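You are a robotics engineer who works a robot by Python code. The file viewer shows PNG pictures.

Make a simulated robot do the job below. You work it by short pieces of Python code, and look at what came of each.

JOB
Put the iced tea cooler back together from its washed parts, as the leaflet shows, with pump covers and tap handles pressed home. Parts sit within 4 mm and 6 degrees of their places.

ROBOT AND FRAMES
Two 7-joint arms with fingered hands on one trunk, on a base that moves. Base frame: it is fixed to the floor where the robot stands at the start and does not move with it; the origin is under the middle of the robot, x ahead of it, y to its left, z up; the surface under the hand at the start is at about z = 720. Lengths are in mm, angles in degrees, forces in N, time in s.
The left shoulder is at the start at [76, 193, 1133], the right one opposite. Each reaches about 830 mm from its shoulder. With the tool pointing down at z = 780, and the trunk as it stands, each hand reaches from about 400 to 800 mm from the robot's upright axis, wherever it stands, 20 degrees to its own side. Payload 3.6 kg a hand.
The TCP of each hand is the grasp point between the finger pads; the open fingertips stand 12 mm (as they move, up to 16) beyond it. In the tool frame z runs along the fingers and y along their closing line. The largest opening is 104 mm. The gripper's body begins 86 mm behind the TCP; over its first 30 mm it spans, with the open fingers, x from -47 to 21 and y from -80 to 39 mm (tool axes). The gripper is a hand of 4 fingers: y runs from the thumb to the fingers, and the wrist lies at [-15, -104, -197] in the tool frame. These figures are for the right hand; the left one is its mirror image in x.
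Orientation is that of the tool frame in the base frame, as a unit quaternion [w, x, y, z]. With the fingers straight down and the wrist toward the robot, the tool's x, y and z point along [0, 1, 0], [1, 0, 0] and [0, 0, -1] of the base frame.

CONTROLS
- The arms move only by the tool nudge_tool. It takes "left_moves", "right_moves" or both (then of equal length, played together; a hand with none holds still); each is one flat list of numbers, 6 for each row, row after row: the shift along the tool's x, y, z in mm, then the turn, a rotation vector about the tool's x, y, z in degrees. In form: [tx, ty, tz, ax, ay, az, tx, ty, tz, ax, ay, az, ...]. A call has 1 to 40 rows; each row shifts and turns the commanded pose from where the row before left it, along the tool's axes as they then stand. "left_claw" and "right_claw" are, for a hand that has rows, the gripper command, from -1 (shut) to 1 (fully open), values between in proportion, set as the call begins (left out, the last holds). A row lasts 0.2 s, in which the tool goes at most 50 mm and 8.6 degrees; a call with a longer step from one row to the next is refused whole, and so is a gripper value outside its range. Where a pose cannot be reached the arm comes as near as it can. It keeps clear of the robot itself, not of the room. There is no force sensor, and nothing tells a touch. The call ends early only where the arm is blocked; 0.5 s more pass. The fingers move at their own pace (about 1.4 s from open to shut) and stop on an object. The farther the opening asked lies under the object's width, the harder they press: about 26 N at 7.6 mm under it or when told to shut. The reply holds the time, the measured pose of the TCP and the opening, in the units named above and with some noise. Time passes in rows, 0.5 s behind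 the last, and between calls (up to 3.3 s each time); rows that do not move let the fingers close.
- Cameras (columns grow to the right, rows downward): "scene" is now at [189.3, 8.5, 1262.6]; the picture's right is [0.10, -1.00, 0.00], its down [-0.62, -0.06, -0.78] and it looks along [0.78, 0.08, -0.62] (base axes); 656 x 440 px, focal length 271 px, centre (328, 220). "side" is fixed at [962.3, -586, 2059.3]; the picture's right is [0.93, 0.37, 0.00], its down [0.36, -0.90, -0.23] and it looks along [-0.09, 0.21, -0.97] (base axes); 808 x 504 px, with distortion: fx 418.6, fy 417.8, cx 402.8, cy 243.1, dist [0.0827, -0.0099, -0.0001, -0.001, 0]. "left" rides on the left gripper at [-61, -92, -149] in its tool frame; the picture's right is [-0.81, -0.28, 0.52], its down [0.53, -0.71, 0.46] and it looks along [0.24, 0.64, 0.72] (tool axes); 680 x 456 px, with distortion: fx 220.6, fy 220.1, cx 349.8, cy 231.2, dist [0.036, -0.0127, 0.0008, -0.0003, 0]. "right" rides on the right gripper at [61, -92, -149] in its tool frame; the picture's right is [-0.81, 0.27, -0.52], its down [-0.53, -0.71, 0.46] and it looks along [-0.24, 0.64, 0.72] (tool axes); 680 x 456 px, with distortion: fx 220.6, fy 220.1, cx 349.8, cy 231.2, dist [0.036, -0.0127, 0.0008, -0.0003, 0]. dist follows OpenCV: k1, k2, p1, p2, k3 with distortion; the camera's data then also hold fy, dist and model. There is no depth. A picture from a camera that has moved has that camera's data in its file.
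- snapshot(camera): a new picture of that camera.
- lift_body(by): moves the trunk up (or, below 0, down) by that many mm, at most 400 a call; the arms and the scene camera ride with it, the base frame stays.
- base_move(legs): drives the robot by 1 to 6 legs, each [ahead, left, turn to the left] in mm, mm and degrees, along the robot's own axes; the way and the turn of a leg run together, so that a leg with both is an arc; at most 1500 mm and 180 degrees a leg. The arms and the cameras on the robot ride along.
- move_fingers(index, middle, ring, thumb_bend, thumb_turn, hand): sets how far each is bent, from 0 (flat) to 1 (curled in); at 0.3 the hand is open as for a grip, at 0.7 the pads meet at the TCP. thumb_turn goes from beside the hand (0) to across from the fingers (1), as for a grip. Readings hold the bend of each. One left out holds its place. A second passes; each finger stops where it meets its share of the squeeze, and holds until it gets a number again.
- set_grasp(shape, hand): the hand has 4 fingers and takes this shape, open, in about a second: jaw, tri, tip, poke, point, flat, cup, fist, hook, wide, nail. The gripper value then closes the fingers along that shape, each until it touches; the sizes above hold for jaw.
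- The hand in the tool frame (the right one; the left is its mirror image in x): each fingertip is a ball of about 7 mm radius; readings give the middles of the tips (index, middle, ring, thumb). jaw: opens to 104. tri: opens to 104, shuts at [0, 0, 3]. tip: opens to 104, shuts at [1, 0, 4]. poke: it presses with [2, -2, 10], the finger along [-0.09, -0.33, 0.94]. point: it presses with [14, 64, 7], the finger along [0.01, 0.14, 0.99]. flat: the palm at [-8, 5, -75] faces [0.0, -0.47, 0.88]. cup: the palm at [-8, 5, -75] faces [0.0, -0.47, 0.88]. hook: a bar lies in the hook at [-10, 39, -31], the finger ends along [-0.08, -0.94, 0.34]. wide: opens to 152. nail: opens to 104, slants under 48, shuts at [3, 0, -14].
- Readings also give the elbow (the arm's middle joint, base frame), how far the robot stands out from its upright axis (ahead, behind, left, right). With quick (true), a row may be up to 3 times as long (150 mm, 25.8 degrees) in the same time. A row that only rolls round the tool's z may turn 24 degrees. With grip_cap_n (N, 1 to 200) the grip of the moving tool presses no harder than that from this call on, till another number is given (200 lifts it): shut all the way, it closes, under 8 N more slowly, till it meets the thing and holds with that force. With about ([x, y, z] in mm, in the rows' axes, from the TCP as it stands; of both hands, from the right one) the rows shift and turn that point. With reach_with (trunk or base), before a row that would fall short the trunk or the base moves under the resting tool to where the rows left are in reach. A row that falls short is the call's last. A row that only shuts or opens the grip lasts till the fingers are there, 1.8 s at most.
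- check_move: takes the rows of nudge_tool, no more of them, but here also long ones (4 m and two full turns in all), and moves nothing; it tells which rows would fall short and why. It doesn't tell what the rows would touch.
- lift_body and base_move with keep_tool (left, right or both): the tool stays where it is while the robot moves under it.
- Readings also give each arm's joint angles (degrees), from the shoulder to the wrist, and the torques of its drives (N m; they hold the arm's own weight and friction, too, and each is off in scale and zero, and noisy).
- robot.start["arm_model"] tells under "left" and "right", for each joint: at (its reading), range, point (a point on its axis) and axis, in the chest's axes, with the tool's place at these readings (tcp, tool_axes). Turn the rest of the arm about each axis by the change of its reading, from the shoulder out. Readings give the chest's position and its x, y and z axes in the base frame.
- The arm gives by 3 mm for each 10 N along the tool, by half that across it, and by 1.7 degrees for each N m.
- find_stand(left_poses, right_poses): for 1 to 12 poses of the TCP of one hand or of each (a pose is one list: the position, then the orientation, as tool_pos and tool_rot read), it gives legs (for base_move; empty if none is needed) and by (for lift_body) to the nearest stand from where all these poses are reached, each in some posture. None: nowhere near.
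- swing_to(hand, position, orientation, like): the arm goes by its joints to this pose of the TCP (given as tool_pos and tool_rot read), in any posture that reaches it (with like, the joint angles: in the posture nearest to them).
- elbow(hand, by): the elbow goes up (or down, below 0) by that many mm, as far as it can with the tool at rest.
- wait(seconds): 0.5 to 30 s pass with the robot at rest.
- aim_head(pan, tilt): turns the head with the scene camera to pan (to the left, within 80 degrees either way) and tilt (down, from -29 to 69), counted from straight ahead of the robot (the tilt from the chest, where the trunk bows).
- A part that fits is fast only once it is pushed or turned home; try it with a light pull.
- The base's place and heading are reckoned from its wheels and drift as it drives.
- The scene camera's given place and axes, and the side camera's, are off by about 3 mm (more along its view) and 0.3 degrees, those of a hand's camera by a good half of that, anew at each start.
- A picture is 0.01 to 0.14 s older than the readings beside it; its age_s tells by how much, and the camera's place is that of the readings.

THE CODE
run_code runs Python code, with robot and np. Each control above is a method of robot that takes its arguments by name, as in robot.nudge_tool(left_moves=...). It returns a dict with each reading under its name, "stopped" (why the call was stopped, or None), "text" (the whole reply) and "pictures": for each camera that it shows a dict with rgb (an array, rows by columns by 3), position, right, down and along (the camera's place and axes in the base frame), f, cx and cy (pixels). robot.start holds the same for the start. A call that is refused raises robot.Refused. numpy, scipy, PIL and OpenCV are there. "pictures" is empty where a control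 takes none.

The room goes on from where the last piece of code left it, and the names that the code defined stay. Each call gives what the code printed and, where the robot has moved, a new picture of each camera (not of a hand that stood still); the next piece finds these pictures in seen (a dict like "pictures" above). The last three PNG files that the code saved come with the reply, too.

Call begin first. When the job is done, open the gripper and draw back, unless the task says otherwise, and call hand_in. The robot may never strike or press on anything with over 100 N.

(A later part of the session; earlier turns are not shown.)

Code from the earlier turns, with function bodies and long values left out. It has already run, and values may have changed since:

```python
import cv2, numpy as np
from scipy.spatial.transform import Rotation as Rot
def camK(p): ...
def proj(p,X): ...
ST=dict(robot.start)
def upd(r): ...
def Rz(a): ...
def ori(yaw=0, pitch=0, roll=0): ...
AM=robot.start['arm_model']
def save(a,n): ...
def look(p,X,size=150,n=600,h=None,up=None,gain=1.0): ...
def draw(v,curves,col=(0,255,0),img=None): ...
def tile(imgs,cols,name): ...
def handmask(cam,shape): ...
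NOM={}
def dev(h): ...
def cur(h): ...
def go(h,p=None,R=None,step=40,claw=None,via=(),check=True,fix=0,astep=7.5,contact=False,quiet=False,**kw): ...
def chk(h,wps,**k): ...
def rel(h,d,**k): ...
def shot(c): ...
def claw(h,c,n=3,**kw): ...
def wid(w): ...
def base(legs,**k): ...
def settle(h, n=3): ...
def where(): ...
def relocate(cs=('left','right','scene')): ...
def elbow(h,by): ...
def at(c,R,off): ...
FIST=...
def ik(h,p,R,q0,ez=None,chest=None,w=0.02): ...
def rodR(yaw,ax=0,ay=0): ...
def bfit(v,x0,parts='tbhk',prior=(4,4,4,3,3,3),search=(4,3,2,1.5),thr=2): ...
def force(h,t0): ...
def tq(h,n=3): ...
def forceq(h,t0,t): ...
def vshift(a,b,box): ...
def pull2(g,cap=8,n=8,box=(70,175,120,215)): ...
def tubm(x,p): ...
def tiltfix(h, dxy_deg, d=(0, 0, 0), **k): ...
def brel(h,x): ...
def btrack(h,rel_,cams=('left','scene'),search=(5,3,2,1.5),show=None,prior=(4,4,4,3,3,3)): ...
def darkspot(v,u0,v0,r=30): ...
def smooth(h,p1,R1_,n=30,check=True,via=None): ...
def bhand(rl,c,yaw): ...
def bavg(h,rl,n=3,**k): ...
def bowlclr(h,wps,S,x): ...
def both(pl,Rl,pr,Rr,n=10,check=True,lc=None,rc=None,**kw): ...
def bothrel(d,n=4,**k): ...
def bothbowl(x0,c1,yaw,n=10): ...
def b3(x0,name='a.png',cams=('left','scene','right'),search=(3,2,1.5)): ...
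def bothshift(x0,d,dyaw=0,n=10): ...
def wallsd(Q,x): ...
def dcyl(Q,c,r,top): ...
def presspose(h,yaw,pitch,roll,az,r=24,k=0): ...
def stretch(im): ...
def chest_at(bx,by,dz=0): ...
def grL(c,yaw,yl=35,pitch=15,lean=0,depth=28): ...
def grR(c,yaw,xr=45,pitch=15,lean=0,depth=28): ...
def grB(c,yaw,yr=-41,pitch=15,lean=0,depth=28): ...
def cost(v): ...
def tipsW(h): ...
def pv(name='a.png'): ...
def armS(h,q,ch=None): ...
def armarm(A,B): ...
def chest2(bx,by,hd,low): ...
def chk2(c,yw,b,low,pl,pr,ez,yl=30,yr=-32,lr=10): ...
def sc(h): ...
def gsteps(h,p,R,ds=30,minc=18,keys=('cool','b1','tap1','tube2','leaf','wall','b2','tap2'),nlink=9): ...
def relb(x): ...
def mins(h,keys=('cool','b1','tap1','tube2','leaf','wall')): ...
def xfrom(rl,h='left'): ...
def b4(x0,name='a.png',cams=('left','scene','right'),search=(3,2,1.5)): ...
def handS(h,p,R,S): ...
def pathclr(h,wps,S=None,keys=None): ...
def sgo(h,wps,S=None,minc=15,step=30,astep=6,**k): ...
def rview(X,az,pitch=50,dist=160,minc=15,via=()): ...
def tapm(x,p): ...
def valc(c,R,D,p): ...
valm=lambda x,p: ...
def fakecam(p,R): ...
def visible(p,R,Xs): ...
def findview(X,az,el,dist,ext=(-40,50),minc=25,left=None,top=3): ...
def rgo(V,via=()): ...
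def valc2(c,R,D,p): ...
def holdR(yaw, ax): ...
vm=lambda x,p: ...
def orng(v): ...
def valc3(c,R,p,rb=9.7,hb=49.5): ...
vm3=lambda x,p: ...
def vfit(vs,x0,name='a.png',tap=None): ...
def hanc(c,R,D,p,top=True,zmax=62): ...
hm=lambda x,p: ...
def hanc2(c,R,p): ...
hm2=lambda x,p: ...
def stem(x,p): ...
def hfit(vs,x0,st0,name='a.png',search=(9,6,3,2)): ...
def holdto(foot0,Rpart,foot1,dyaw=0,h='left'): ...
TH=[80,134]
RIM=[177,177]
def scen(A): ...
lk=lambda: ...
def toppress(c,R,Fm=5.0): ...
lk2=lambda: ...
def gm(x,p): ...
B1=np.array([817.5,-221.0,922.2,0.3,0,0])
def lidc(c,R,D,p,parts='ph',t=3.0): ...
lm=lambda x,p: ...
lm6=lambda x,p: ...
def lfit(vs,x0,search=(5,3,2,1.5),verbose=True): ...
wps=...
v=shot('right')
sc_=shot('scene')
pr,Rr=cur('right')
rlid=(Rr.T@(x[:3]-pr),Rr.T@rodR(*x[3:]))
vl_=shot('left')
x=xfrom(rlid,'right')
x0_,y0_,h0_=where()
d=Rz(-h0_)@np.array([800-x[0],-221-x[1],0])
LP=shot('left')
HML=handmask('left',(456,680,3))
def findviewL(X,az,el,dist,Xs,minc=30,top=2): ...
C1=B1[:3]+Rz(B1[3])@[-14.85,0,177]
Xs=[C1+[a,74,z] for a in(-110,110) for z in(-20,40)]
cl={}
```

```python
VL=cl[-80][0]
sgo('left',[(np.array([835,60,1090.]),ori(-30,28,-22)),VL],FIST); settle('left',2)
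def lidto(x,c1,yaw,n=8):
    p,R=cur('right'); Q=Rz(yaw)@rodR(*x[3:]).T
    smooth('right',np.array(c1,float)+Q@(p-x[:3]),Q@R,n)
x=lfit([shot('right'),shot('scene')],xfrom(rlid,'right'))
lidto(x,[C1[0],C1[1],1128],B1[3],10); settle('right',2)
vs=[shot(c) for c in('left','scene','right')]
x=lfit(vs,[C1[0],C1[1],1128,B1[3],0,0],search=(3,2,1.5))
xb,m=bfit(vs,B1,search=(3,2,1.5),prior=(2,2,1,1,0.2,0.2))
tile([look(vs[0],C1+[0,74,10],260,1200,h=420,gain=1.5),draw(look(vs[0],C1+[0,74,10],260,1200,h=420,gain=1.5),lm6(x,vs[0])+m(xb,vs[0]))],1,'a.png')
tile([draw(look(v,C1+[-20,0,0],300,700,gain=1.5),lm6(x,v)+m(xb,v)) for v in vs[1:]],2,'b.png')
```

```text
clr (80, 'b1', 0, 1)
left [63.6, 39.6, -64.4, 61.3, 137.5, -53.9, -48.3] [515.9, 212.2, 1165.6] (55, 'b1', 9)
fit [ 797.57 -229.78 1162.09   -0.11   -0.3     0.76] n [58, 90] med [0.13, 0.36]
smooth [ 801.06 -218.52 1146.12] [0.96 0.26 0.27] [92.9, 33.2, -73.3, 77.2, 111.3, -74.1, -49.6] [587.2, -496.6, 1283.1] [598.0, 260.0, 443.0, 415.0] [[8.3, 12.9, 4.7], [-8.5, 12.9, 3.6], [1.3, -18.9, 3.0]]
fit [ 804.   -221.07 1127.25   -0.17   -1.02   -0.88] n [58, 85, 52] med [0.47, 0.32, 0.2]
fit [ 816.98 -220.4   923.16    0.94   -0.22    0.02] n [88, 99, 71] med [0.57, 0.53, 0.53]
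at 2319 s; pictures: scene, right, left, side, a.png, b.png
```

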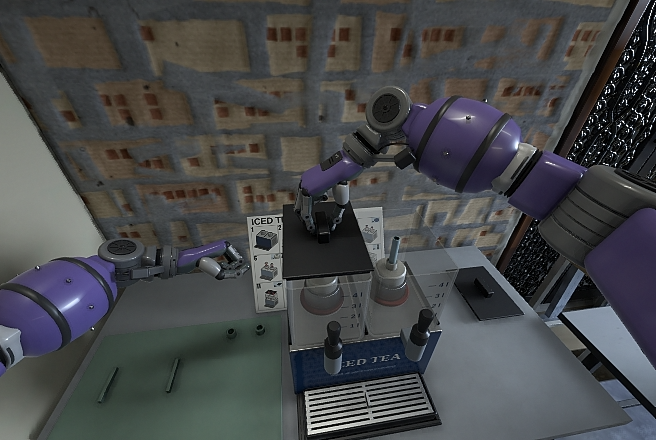

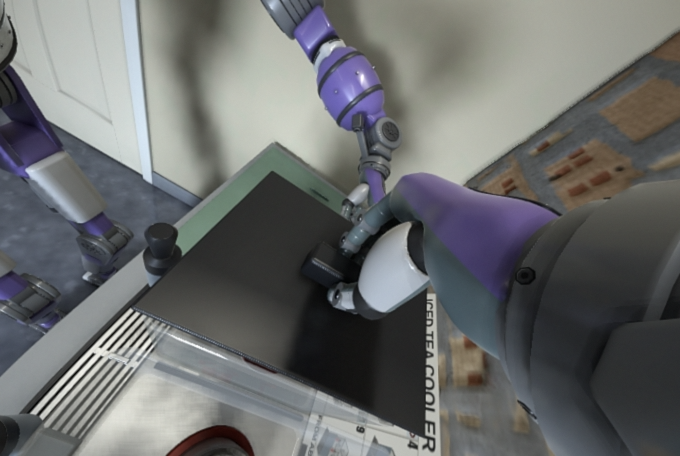

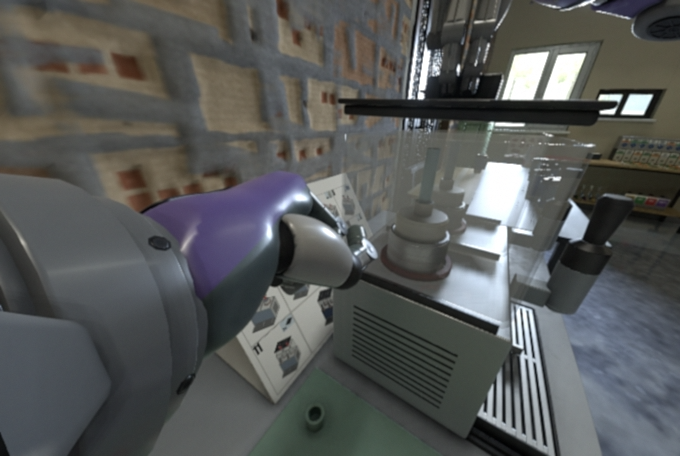

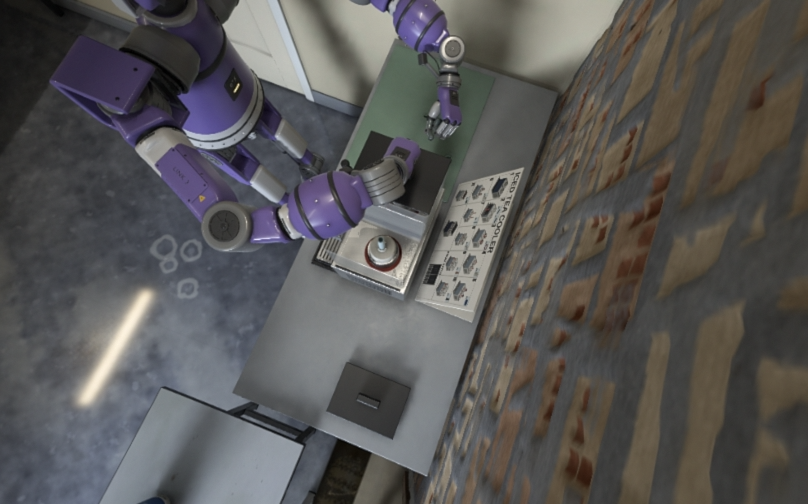

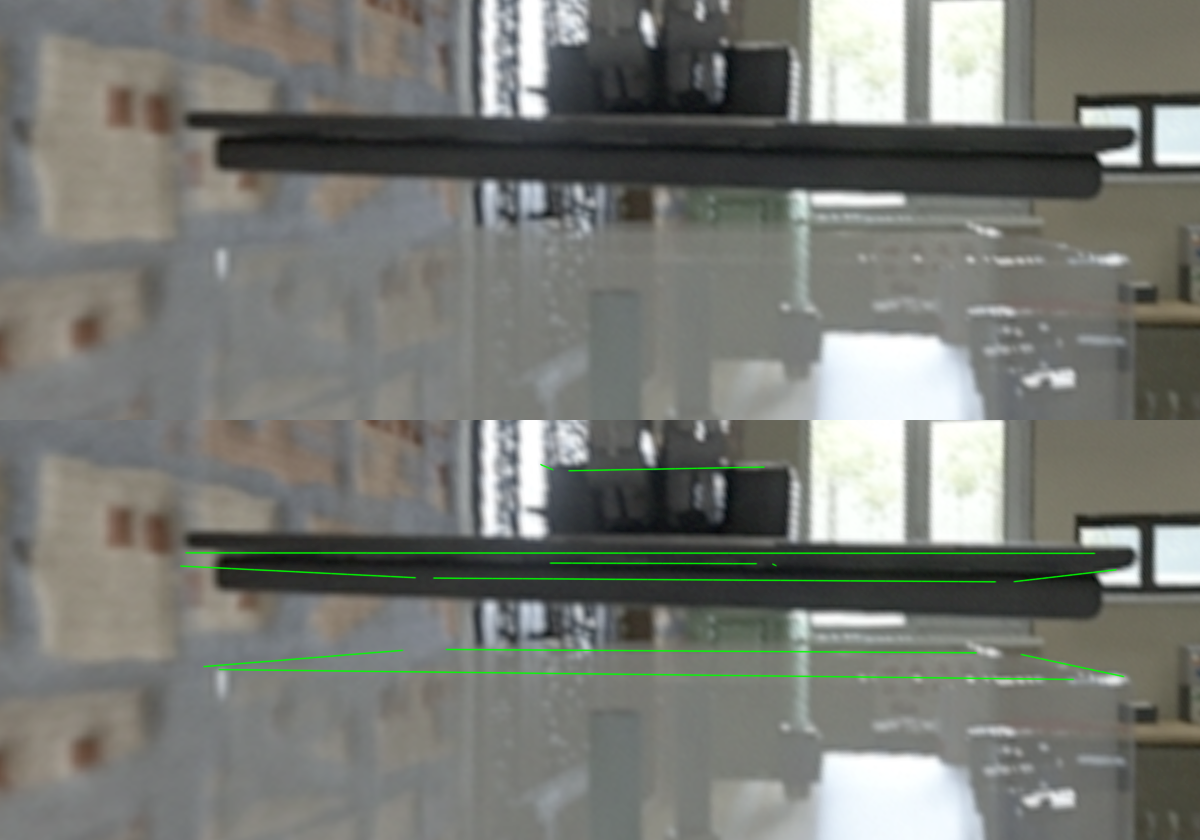

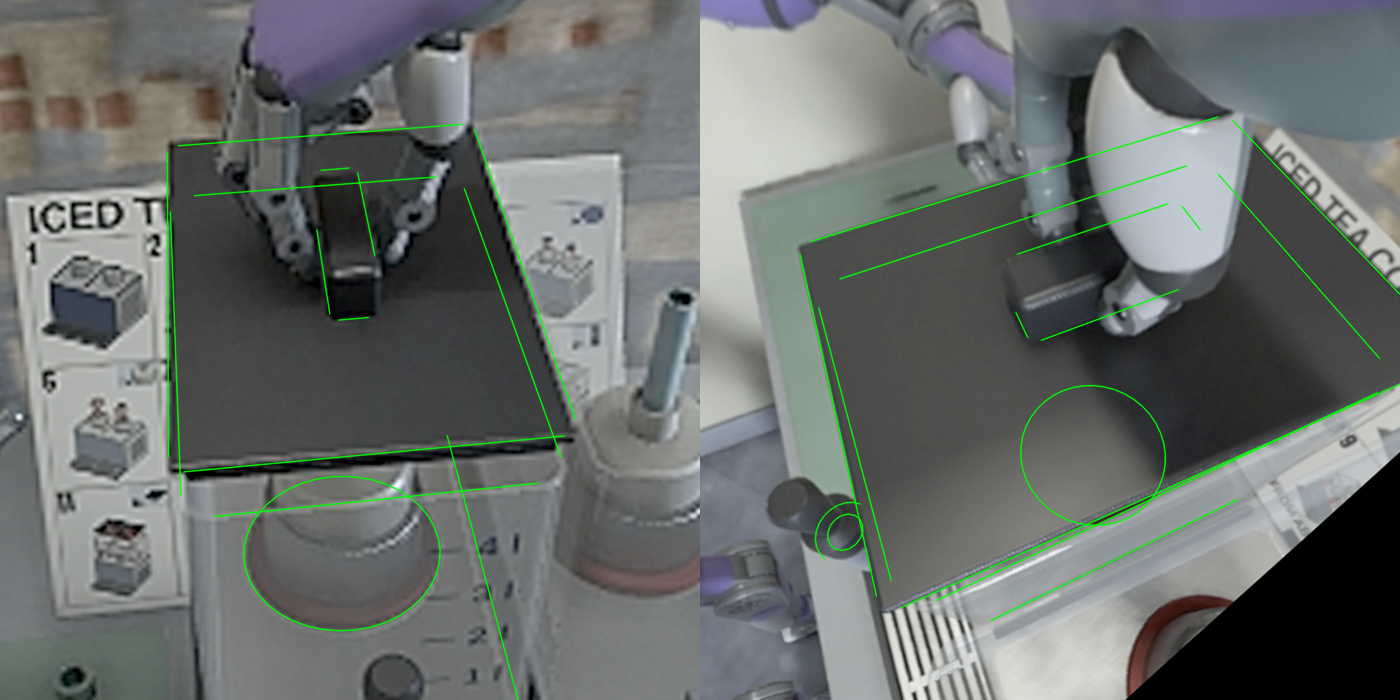

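```python
lidto(x,[802.7,-220.8,1113.5],0.5,8); settle('right',2)
def lview(C,x0,B,VLs=None):
    vs=[shot(c) for c in('left','scene','right')]
    x=lfit(vs[1:],x0,search=(3,2,1.5))
    tile([look(vs[0],C+[0,74,0],260,1400,h=300,gain=1.5),look(vs[1],C+[-105,0,0],200,1400,h=450,gain=1.6),look(vs[2],C+[0,-74,0],280,1400,h=450,gain=1.6,up=[0,1,0.3])],1,'a.png') if False else None
    ims=[look(vs[0],C+[0,74,0],260,1400,h=300,gain=1.5)['rgb'],look(vs[1],C+[-105,0,0],200,1400,h=420,gain=1.6)['rgb'],look(vs[2],C+[-20,-74,0],280,1400,h=450,gain=1.6,up=[0,1,0.3])['rgb']]
    save(np.vstack(ims),'a.png'); return x
x=lview(C1,[802.7,-220.8,1113.5,0.5,0,0],B1)
```

```text
smooth [ 800.73 -218.73 1132.37] [ 0.78 -0.32 -0.38] [91.1, 33.3, -73.0, 77.0, 111.3, -73.6, -51.1] [585.3, -495.8, 1275.7] [598.0, 260.0, 443.0, 415.0] [[8.3, 13.1, 5.5], [-9.3, 13.0, 4.5], [1.7, -18.2, 3.0]]
fit [ 801.82 -220.98 1113.98    0.33    0.26   -0.32] n [88, 55] med [0.33, 0.1]
at 2323 s; pictures: scene, right, side, a.png
```

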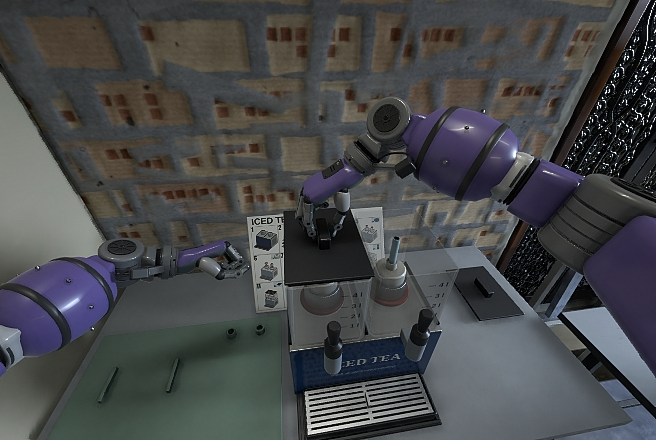

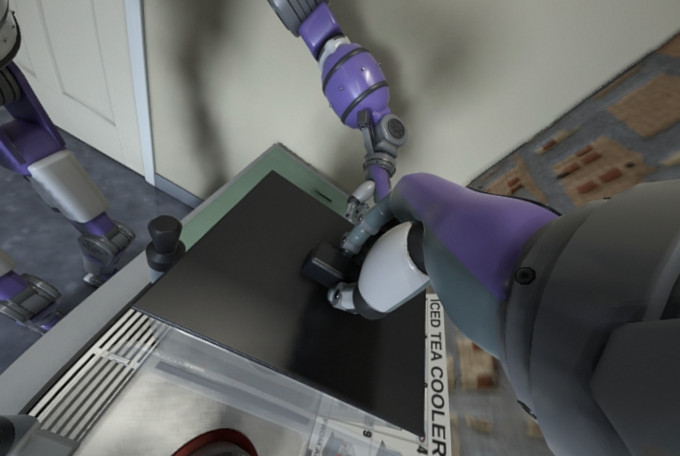

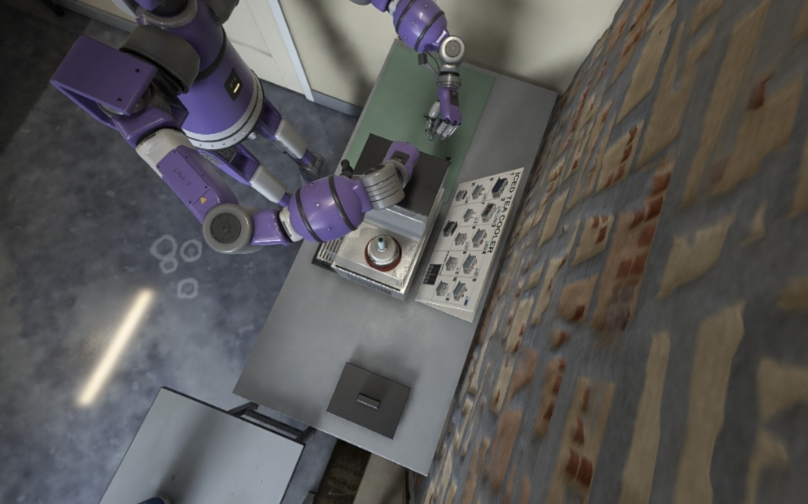

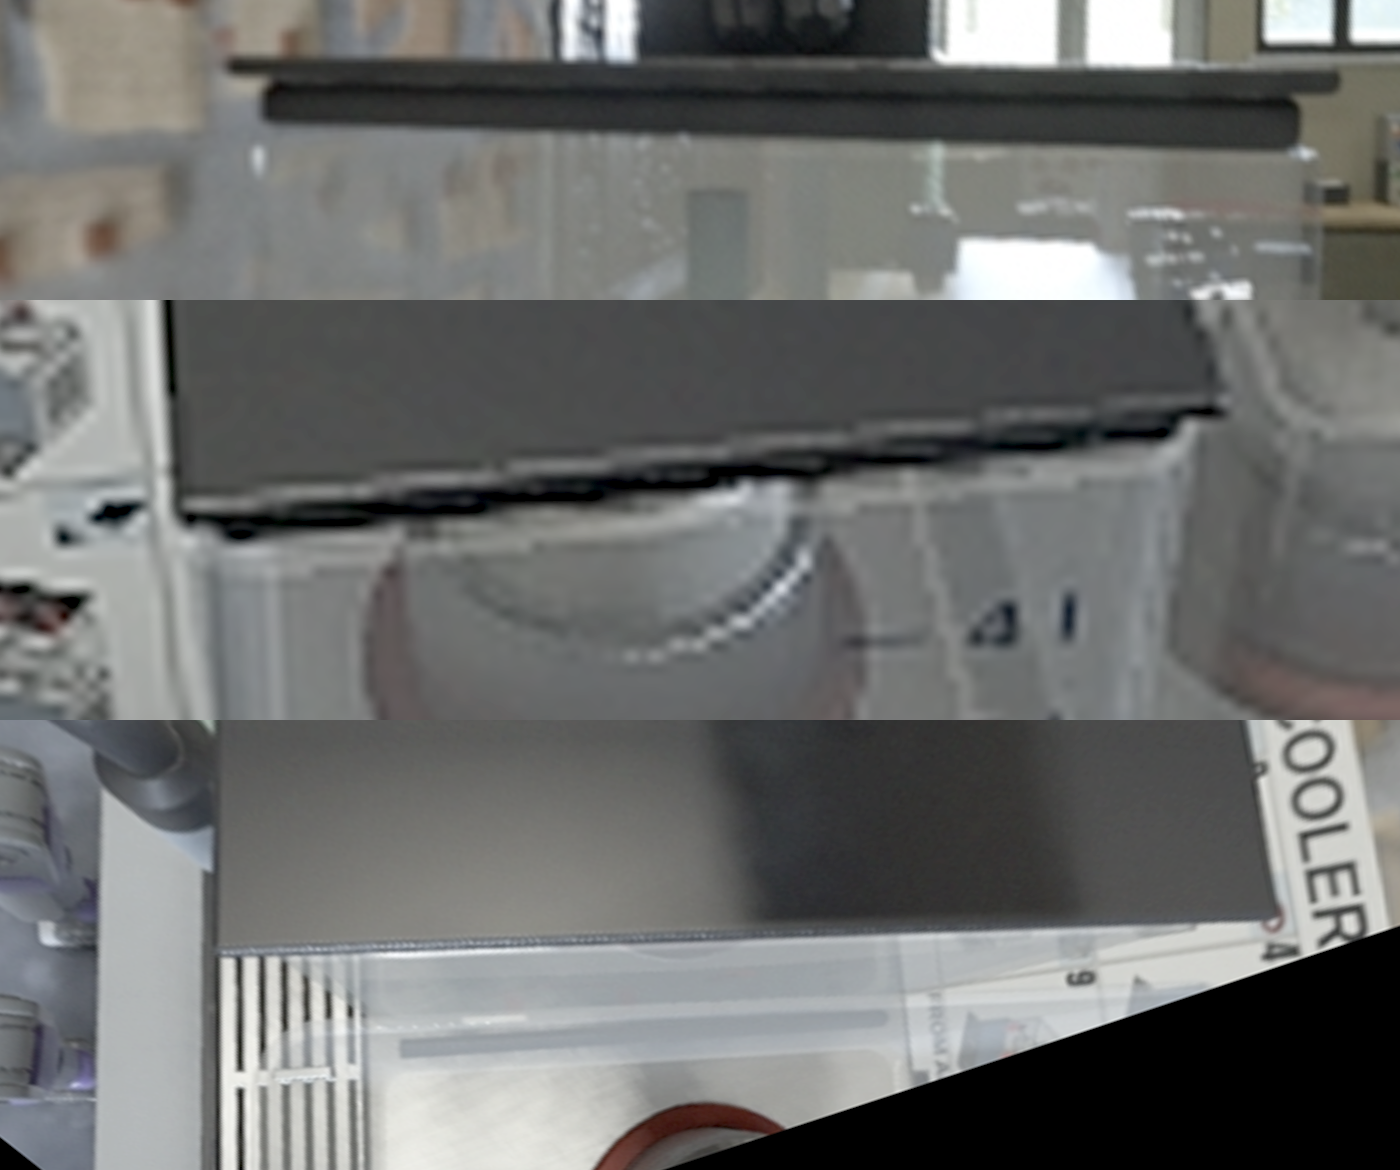

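```python
xx=x.copy(); xx[4]=0.1; xx[5]=-0.8
lidto(xx,xx[:3]+[1.0,0,0],0.45,5); t0=tq('right',2); ims=[]
lkl=lambda C: look(shot('left'),C+[0,74,0],260,1400,h=200,gain=1.5)
for dz in(-5,-3,-2,-1.5,-1.5,-1.5,-1.5):
    rel('right',[0,0,dz],step=1.5,contact=True,check=False,quiet=True); upd(robot.wait(seconds=0.5)); F=force('right',t0)
    print(cur('right')[0],dev('right')[0],F); ims.append(lkl(C1))
    if F[2]>2.5 or np.linalg.norm(F)>4: break
tile(ims[-6:],1,'a.png')
```

```text
smooth [ 801.43 -218.78 1132.37] [ 0.08 -0.07 -0.58] [90.9, 32.7, -72.7, 75.5, 111.8, -74.5, -51.4] [589.3, -494.2, 1274.8] [598.0, 260.0, 443.0, 412.0] [[8.1, 12.9, 4.8], [-9.3, 13.0, 4.5], [0.0, -18.2, 2.5]]
[ 801.43 -218.78 1127.37] [-0.52 -0.26  0.12] [ 0.17  0.09 -0.09]
[ 801.43 -218.78 1124.37] [-0.93 -0.55  0.82] [ 0.34  0.31 -0.45]
[ 801.43 -218.78 1122.37] [ 0.3   0.93 -0.08] [ 0.27 -0.23 -0.38]
[ 801.43 -218.78 1120.87] [0.8  1.02 0.12] [ 0.52 -0.21  0.24]
[ 801.43 -218.78 1119.37] [0.68 0.02 0.92] [0.8  0.71 3.37]
at 2331 s; pictures: scene, right, side, a.png
```

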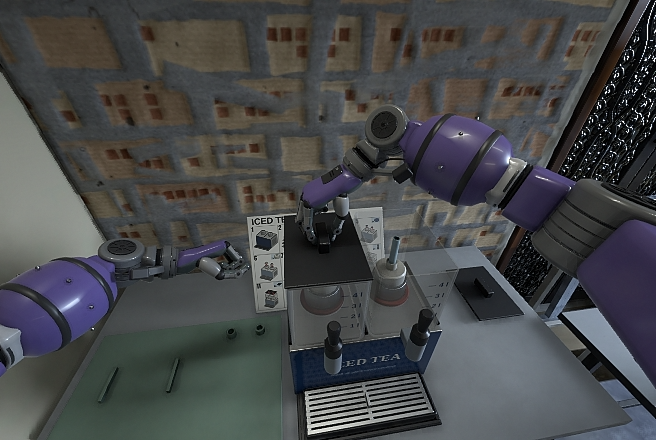

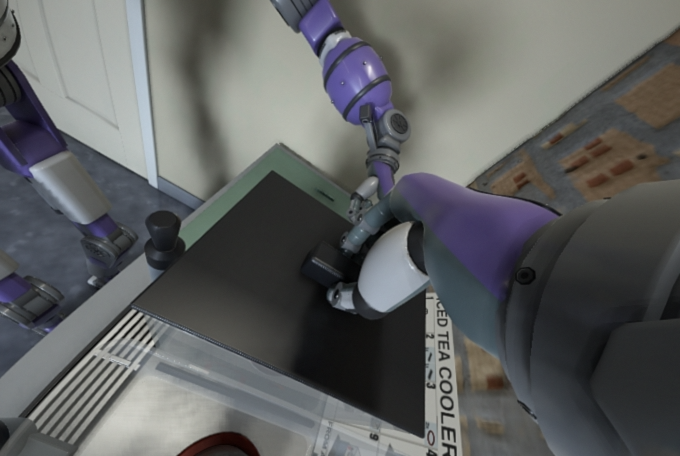

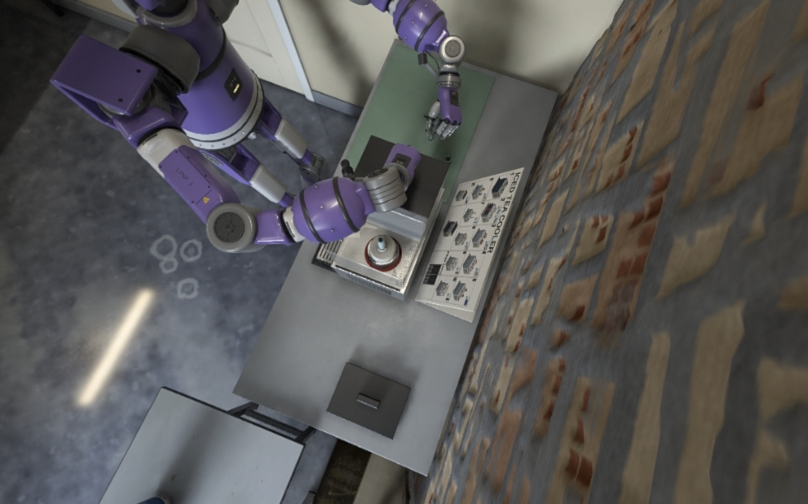

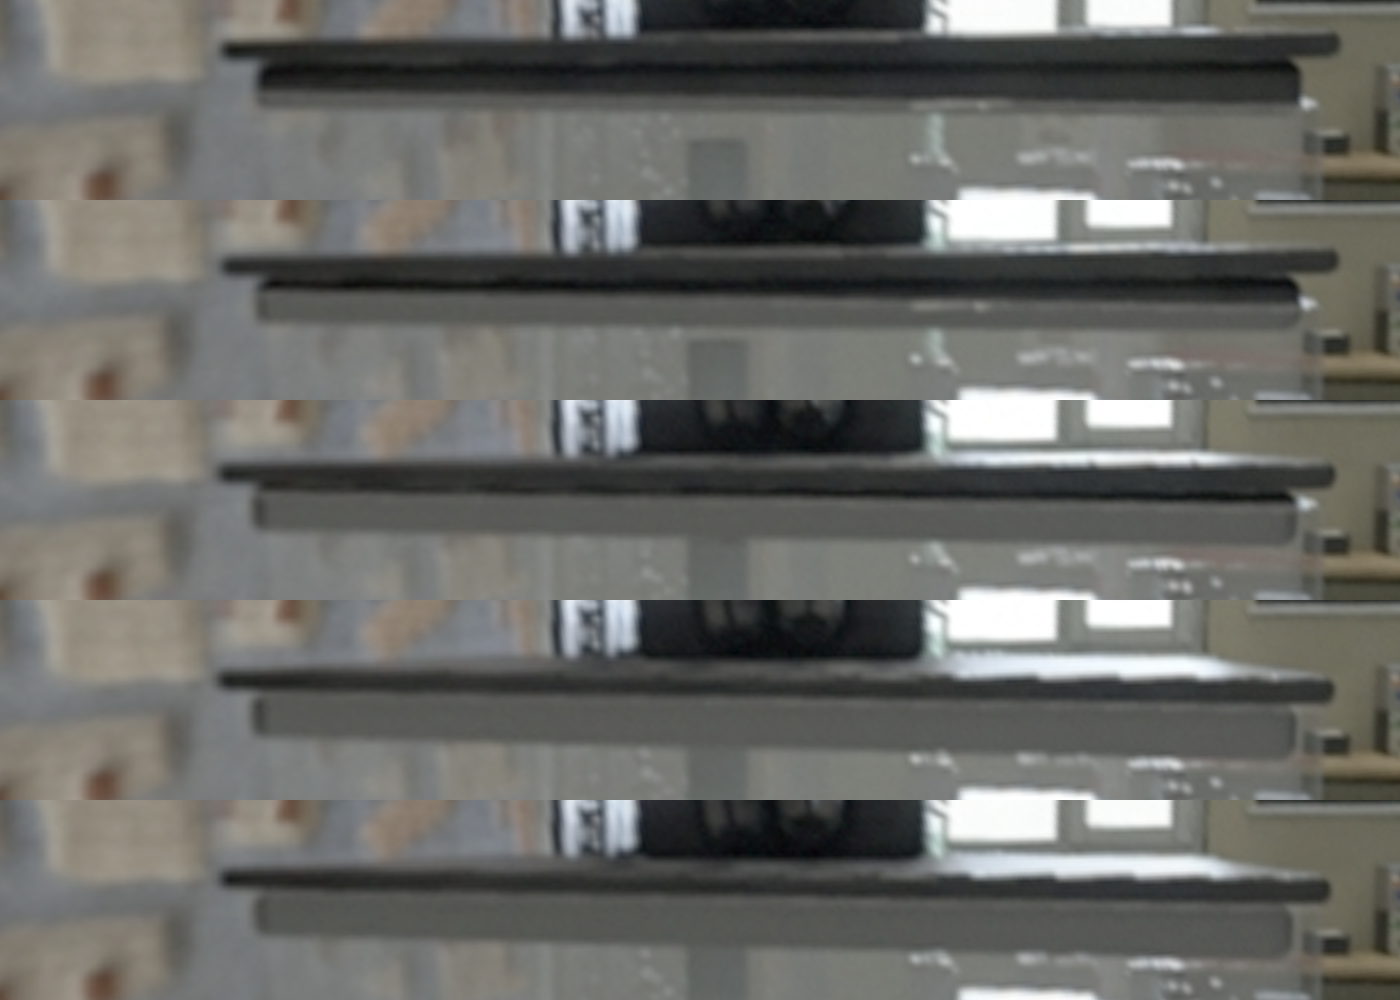

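```python
import inspect
print(RIM,TH, cur('right'),cur('left'),where())
```

```text
[177, 177] [134, 134] (array([ 801.43, -218.78, 1119.37]), array([[-1.  , -0.02, -0.01],
       [-0.02,  1.  ,  0.07],
       [ 0.01,  0.07, -1.  ]])) (array([ 824.39,  -54.  , 1000.67]), array([[ 0.66,  0.72, -0.21],
       [ 0.44, -0.6 , -0.66],
       [-0.6 ,  0.34, -0.72]])) (np.float64(299.85828473959515), np.float64(-164.66944725072125), np.float64(-0.1668920044571034))
at 2331 s; pictures: none, as the robot has not moved
```

```python
p,R=cur('right')
smooth('right',p+[0,0,1.0],R,3)
claw('right',wid(42),6,contact=True); print(ST['right_gripper_width'],ST['right_fingertips'])
p,R=cur('right')
smooth('right',p+[0,0,55],R,8)
RIM[0]=210
settle('right',2)
x=lview(C1,np.r_[802.7,-221.1,1102.5,0,0,0.3] if True else x,B1)
```

```text
smooth [ 801.43 -218.78 1120.37] [ 1.07 -0.58  0.72] [90.9, 33.0, -74.4, 75.9, 112.3, -72.9, -52.2] [589.2, -496.1, 1270.1] [598.0, 260.0, 444.0, 413.0] [[9.0, 12.9, 4.6], [-9.2, 12.6, 4.5], [1.5, -17.5, 3.1]]
41.6 [[8.6, 27.3, 3.5], [-8.8, 27.9, 4.0], [-24.9, -7.3, -55.6], [-0.4, -28.8, 2.6]]
smooth [ 801.43 -218.78 1175.37] [ 0.37 -0.77  0.82] [95.6, 32.0, -71.7, 74.3, 113.7, -78.1, -49.2] [589.2, -492.1, 1295.6] [598.0, 260.0, 444.0, 410.0] [[8.6, 27.3, 3.5], [-8.8, 27.9, 4.0], [-0.4, -28.8, 2.6]]
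fit [ 801.65 -221.19 1102.71    0.05    0.13   -0.05] n [90, 69] med [0.31, 0.11]
at 2338 s; pictures: scene, right, side, a.png
```

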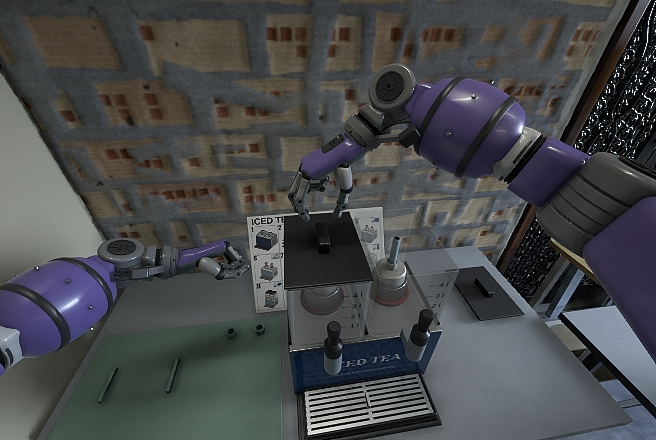

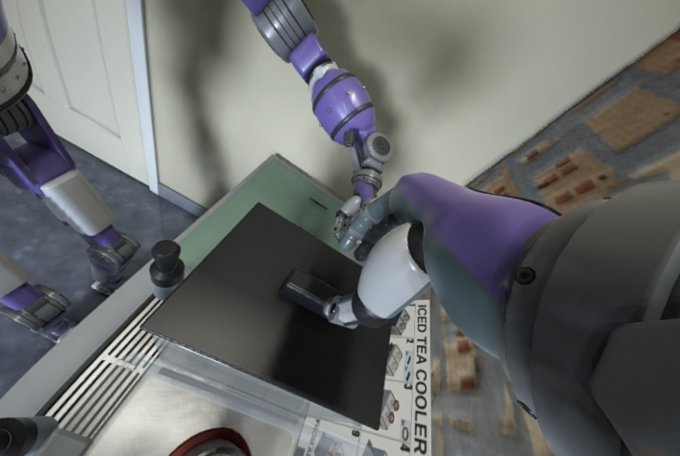

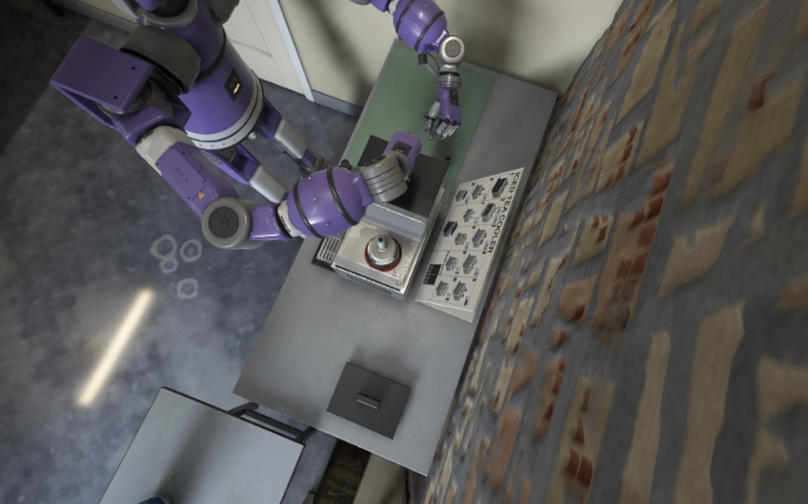

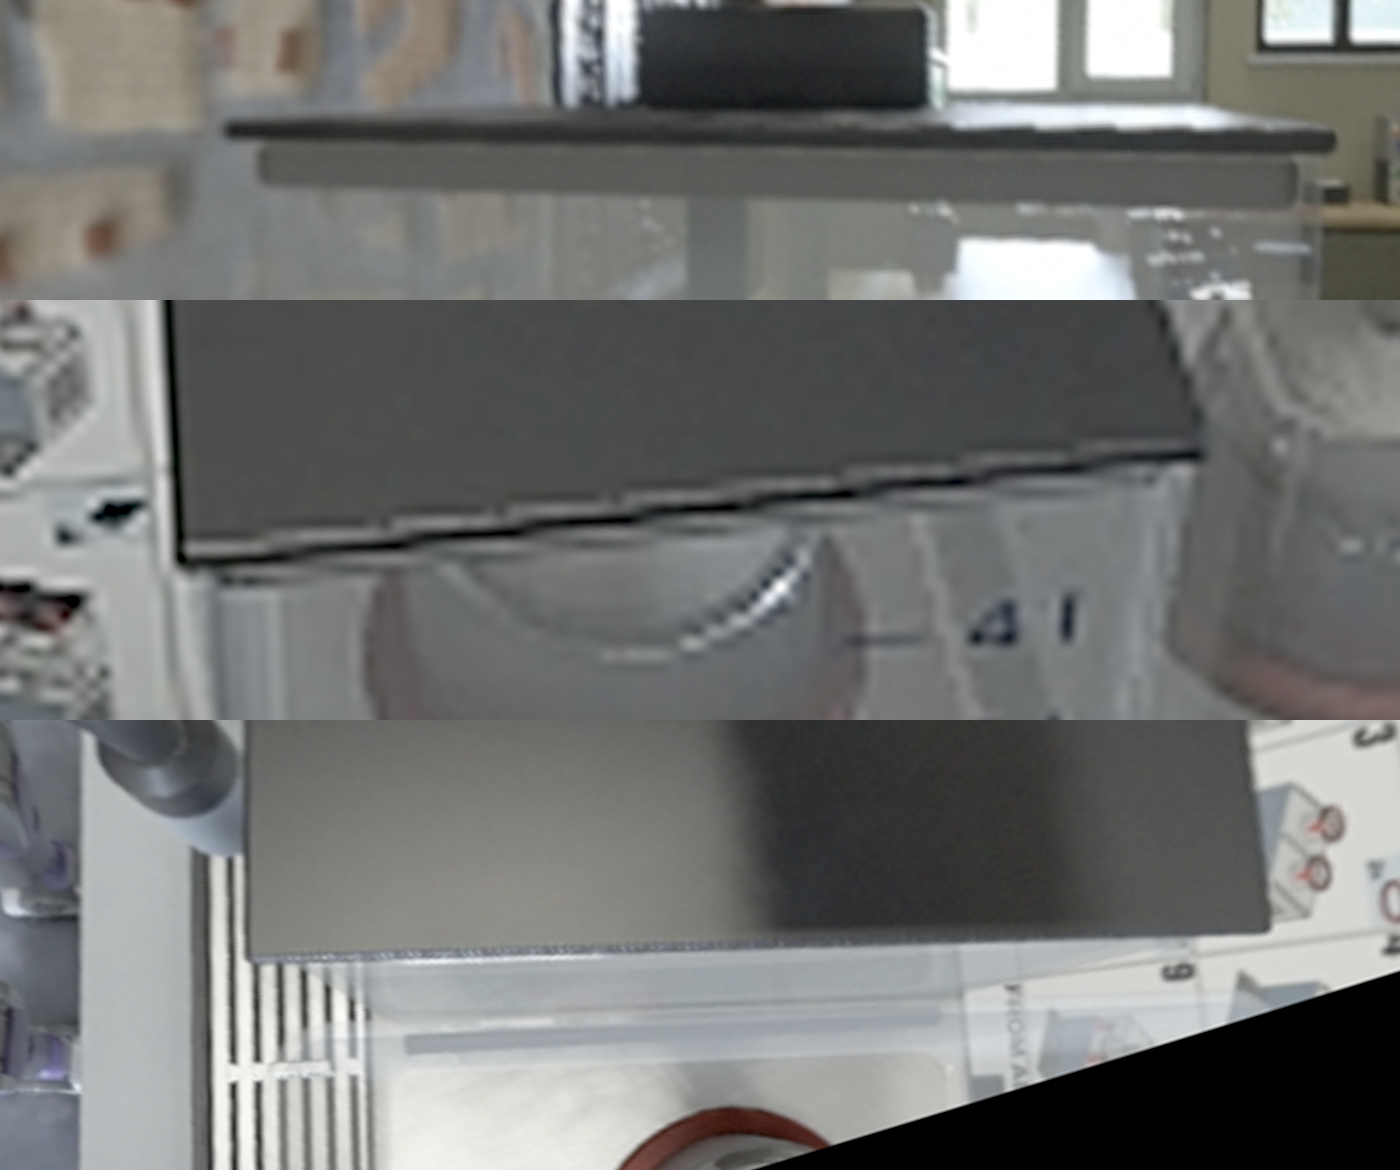

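```python
s=shot('scene'); l=shot('left')
def onplane(p,uv,z):
    K,d,R,c=camK(p); r=cv2.undistortPoints(np.array([[uv]],float),K,d)[0,0]; a=R.T@np.r_[r,1]; return c+a*(z-c[2])/a[2]
for uv in [(100,402),(168,392),(231,336),(260,333)]: print(onplane(s,uv,724))
X=onplane(s,(180,370),724)
save(look(s,X,480,1200,h=700,gain=1.5)['rgb'],'a.png')
print(ST['left_joint angles'],ST['left_elbow'],ST['stands out'],ST['trunk travel left (down, up)'])
Rl=ori(-40,20,-40)
for wp in [[(np.array([760,30,1080.]),Rl),(np.array([640,40,1200.]),Rl)],[(np.array([760,30,1080.]),Rl),(np.array([640,40,1200.]),ori(-20,40,0))]]:
    print(chk('left',wp)); print(pathclr('left',wp,FIST))
```

```text
[739.16 315.02 724.  ]
[740.63 164.14 724.  ]
[871.29  35.84 724.  ]
[869.91 -45.81 724.  ]
[63.8, 39.8, -64.3, 61.8, 137.2, -53.8, -47.9] [518.3, 215.7, 1169.5] [598.0, 260.0, 444.0, 410.0] [-527.0, 9.0]
every row is in reach
left fingertips at the last pose, as now bent (base frame): [[638.0, 86.0, 1245.0], [647.0, 94.0, 1234.0], [655.0, 106.0, 1227.0], [638.0, 41.0, 1234.0]]
(86, 'b1', 0, 0)
left hand would fall short: row 2 (row 2: joint 4 at its end (1 is at the shoulder); short by 42.0 mm and 14.0 degrees; the last pose is in reach with the trunk moved by -250.0 mm; with reach_with the robot looks for a place from which the rows are in reach)
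left fingertips at the last pose, as now bent (base frame): [[593.0, 55.0, 1242.0], [597.0, 70.0, 1240.0], [597.0, 86.0, 1242.0], [628.0, 28.0, 1228.0]]
(86, 'b1', 0, 0)
at 2338 s; pictures: scene, side, a.png
```

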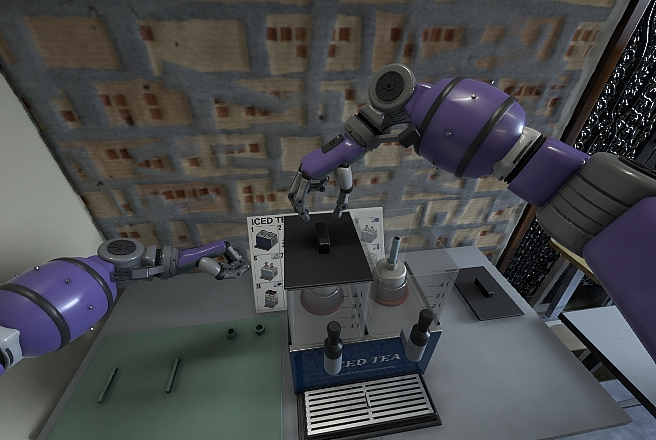

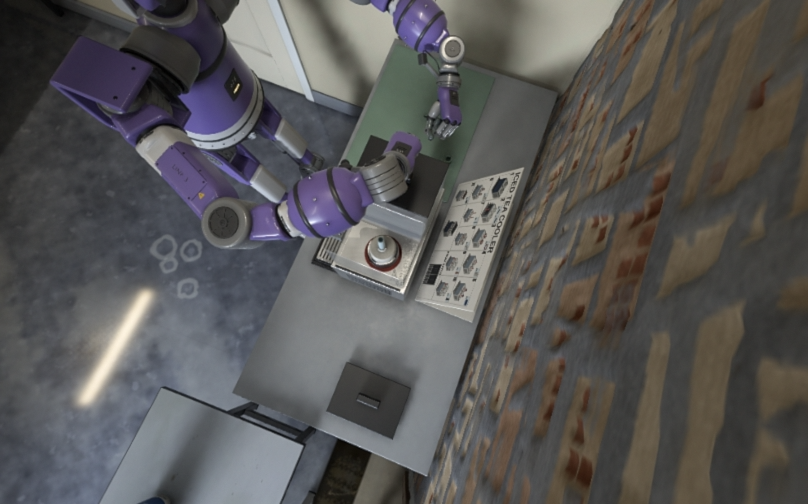

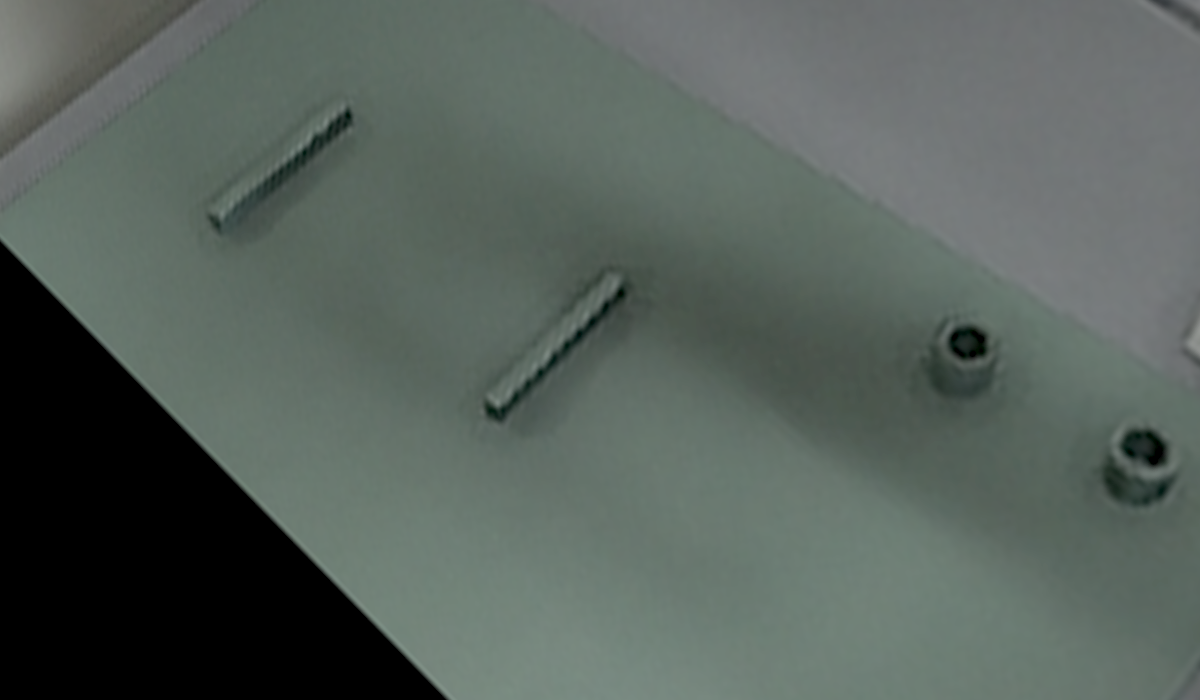

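```python
print(AM['right']['range'])
Rg=ori(90,3,0); q0=np.array([91,33,-73,76,112,-74,-51.])
for b in [(350,-690,0),(350,-690,10),(350,-690,20),(350,-600,0),(350,-600,-10),(350,-620,10),(320,-600,0)]:
    for low in (True,False):
        ch=chest2(*b,low); o=[]
        for z in(747,850,1000,1200):
            q,e,el=ik('right',at([930,-783,z],Rg,(-0.3,0,3.5)),Rg,q0,None,ch); o.append((z,q.round().astype(int).tolist(),e,el.round().astype(int).tolist()))
        print(b,low); [print('   ',k) for k in o]
```

```text
[[-66.0, 170.0], [-23.0, 147.0], [-147.0, 147.0], [2.0, 144.0], [-164.0, 164.0], [-115.0, 115.0], [-172.0, 172.0]]
(350, -690, 0) True
    (747, [84, 13, -71, 26, 111, -66, -96], 0.1, [682, -925, 1060])
    (850, [90, 27, -72, 55, 107, -67, -75], 0.0, [677, -997, 1095])
    (1000, [102, 32, -70, 66, 109, -77, -60], 0.0, [685, -1022, 1161])
    (1200, [124, 25, -67, 51, 115, -95, -54], 0.0, [699, -986, 1270])
(350, -690, 0) False
    (747, [64, 6, -72, 11, 115, -53, -109], 66.9, [621, -883, 1135])
    (850, [73, 7, -73, 11, 114, -65, -103], 28.9, [644, -888, 1177])
    (1000, [85, 15, -73, 27, 112, -77, -85], 0.1, [660, -931, 1237])
    (1200, [103, 17, -72, 32, 114, -91, -70], 0.0, [665, -943, 1336])
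(350, -690, 10) True
    (747, [77, 34, -69, 49, 111, -60, -86], 0.0, [690, -978, 1053])
    (850, [85, 44, -70, 68, 109, -63, -70], 0.0, [689, -1024, 1098])
    (1000, [98, 49, -67, 78, 110, -75, -56], 0.0, [696, -1042, 1159])
    (1200, [122, 42, -64, 65, 114, -95, -47], 0.0, [718, -1009, 1254])
(350, -690, 10) False
    (747, [62, 15, -69, 11, 118, -55, -110], 45.7, [650, -883, 1130])
    (850, [71, 16, -70, 11, 116, -68, -103], 7.0, [674, -887, 1173])
    (1000, [80, 36, -72, 52, 112, -71, -74], 0.0, [672, -991, 1227])
    (1200, [100, 37, -70, 55, 114, -87, -60], 0.0, [682, -994, 1320])
(350, -690, 20) True
    (747, [70, 50, -66, 61, 115, -54, -84], 0.0, [703, -1001, 1063])
    (850, [79, 60, -68, 78, 113, -58, -69], 0.0, [702, -1039, 1115])
    (1000, [94, 66, -65, 87, 113, -71, -55], 0.0, [703, -1055, 1168])
    (1200, [119, 58, -60, 75, 115, -96, -42], 0.0, [732, -1019, 1239])
(350, -690, 20) False
    (747, [59, 24, -64, 11, 121, -58, -112], 26.1, [678, -880, 1125])
    (850, [63, 39, -67, 40, 117, -61, -91], 0.0, [686, -956, 1162])
    (1000, [76, 54, -71, 66, 115, -65, -69], 0.0, [685, -1021, 1233])
    (1200, [97, 55, -69, 68, 114, -85, -54], 0.0, [696, -1021, 1311])
(350, -600, 0) True
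    (747, [86, 15, -70, 11, 114, -74, -110], 3.4, [685, -846, 1071])
    (850, [89, 33, -70, 49, 111, -74, -85], 0.0, [664, -939, 1101])
    (1000, [102, 39, -68, 61, 112, -84, -70], 0.0, [665, -966, 1164])
    (1200, [125, 31, -66, 45, 115, -103, -63], 0.0, [684, -928, 1272])
(350, -600, 0) False
    (747, [64, 13, -71, 11, 117, -57, -115], 71.9, [618, -834, 1137])
    (850, [73, 14, -71, 11, 115, -69, -109], 35.0, [640, -841, 1179])
    (1000, [87, 16, -72, 12, 113, -86, -99], 2.3, [661, -847, 1249])
    (1200, [105, 19, -72, 18, 113, -99, -84], 0.1, [661, -864, 1347])
(350, -600, -10) True
    (747, [88, 5, -74, 11, 113, -70, -109], 24.3, [655, -846, 1076])
    (850, [95, 10, -73, 22, 111, -80, -97], 0.1, [665, -876, 1116])
    (1000, [106, 20, -70, 44, 112, -87, -77], 0.0, [658, -931, 1175])
    (1200, [130, 5, -70, 12, 115, -107, -80], 2.7, [670, -851, 1305])
(350, -600, -10) False
    (747, [66, 4, -71, 11, 111, -55, -114], 93.5, [588, -830, 1142])
    (850, [75, 5, -76, 11, 115, -66, -108], 57.2, [609, -837, 1183])
    (1000, [88, 5, -75, 11, 114, -82, -100], 25.5, [629, -843, 1252])
    (1200, [106, 5, -73, 11, 114, -97, -88], 23.0, [631, -844, 1352])
(350, -620, 10) True
    (747, [76, 39, -67, 44, 114, -65, -95], 0.0, [682, -931, 1058])
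    (850, [83, 50, -67, 65, 113, -68, -79], 0.0, [673, -980, 1104])
    (1000, [97, 55, -65, 75, 113, -80, -64], 0.0, [676, -1000, 1162])
    (1200, [122, 47, -63, 62, 115, -101, -54], 0.0, [702, -966, 1252])
(350, -620, 10) False
    (747, [61, 20, -66, 11, 118, -59, -115], 49.6, [648, -846, 1132])
    (850, [71, 23, -69, 11, 117, -72, -108], 11.7, [671, -852, 1174])
    (1000, [79, 41, -71, 48, 115, -76, -82], 0.0, [661, -946, 1231])
    (1200, [100, 43, -70, 51, 115, -92, -67], 0.0, [670, -950, 1321])
(320, -600, 0) True
    (747, [87, 15, -71, 11, 114, -71, -110], 22.7, [658, -842, 1076])
    (850, [94, 22, -70, 26, 112, -79, -96], 0.1, [664, -882, 1114])
    (1000, [105, 32, -69, 46, 112, -87, -77], 0.0, [658, -931, 1174])
    (1200, [131, 16, -71, 12, 113, -108, -80], 0.9, [673, -849, 1305])
(320, -600, 0) False
    (747, [65, 13, -70, 11, 115, -54, -114], 91.3, [591, -831, 1141])
    (850, [74, 14, -72, 11, 115, -66, -108], 54.9, [612, -838, 1182])
    (1000, [87, 15, -73, 11, 114, -82, -99], 23.1, [633, -844, 1252])
    (1200, [106, 15, -74, 11, 114, -97, -88], 20.5, [634, -845, 1352])
at 2338 s; pictures: none, as the robot has not moved
```

```python
ql=np.array(ST['left_joint angles'])
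for P_,R_ in [([640,60,1300],ori(-40,20,-40)),([660,80,1300],ori(-40,45,-30)),([680,80,1300],ori(-30,60,-30)),([640,120,1300],ori(-30,45,-30))]:
    wp=[(np.array([760,30,1080.]),Rl),(np.array(P_,float),R_)]
    print(chk('left',wp).split('\n')[0]); q,e,el=ik('left',np.array(P_,float),R_,ql); print(q.round(),e,el.round(), armarm(armS('left',q),armS('right',ST['right_joint angles'])))
```

```text
every row is in reach
[ 78.  87. -50. 109. 149. -63. -15.] 0.0 [ 353.  339. 1307.] (232, (10, 14))
every row is in reach
[ 20.  57.  24. 113. 128. -67. -19.] 0.0 [ 367.  298. 1154.] (253, (10, 14))
every row is in reach
[ 13.  47.  30. 119. 123. -55. -27.] 0.0 [ 349.  265. 1102.] (257, (9, 14))
every row is in reach
[117. 107. -96. 118. 163. -45. -48.] 0.0 [ 250.  335. 1282.] (298, (9, 14))
at 2338 s; pictures: scene, side
```

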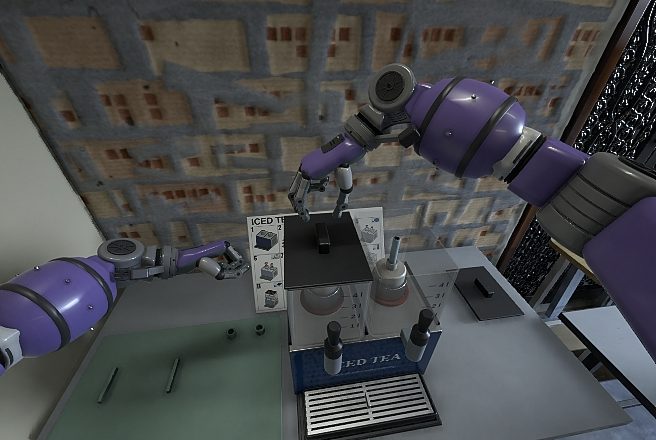

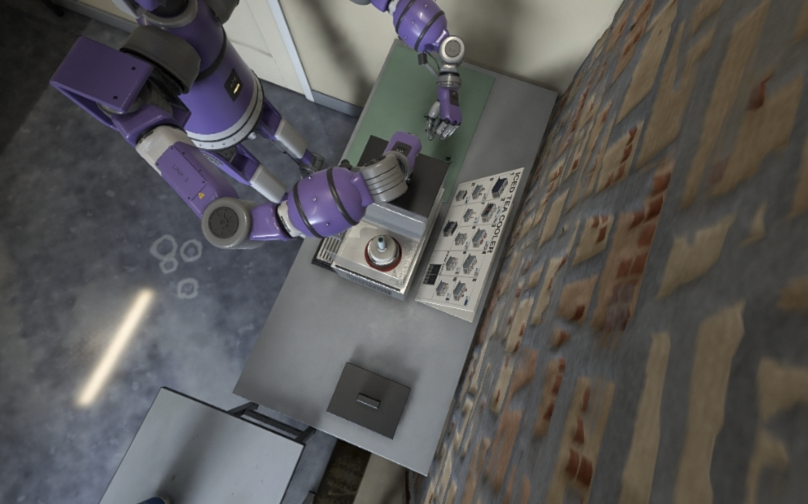

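```python
sgo('left',[(np.array([770,0,1070.]),Rl),(np.array([670,20,1215.]),Rl)],FIST)
p,R=cur('right'); go('right',p+[0,0,30],R)
print(mins('right',('cool','b1','tap1','b2','tap2','leaf','wall')),mins('left',('cool','b1','tap1','b2','tap2','leaf','wall')),ST['stands out'])
```

```text
clr (84, 'b1', 0, 0)
left [71.0, 81.1, -57.3, 111.7, 144.1, -51.4, -22.4] [371.2, 335.4, 1282.8] (82, 'wall', 2)
go right est [ 801.8  -219.11 1205.28] meas-est [ 0.7  -0.16  0.01] [ 0.01  0.11 -0.04] w 41.6
(59, 'b1', 11) (82, 'wall', 2) [574.0, 260.0, 564.0, 406.0]
at 2341 s; pictures: scene, right, left, side
```

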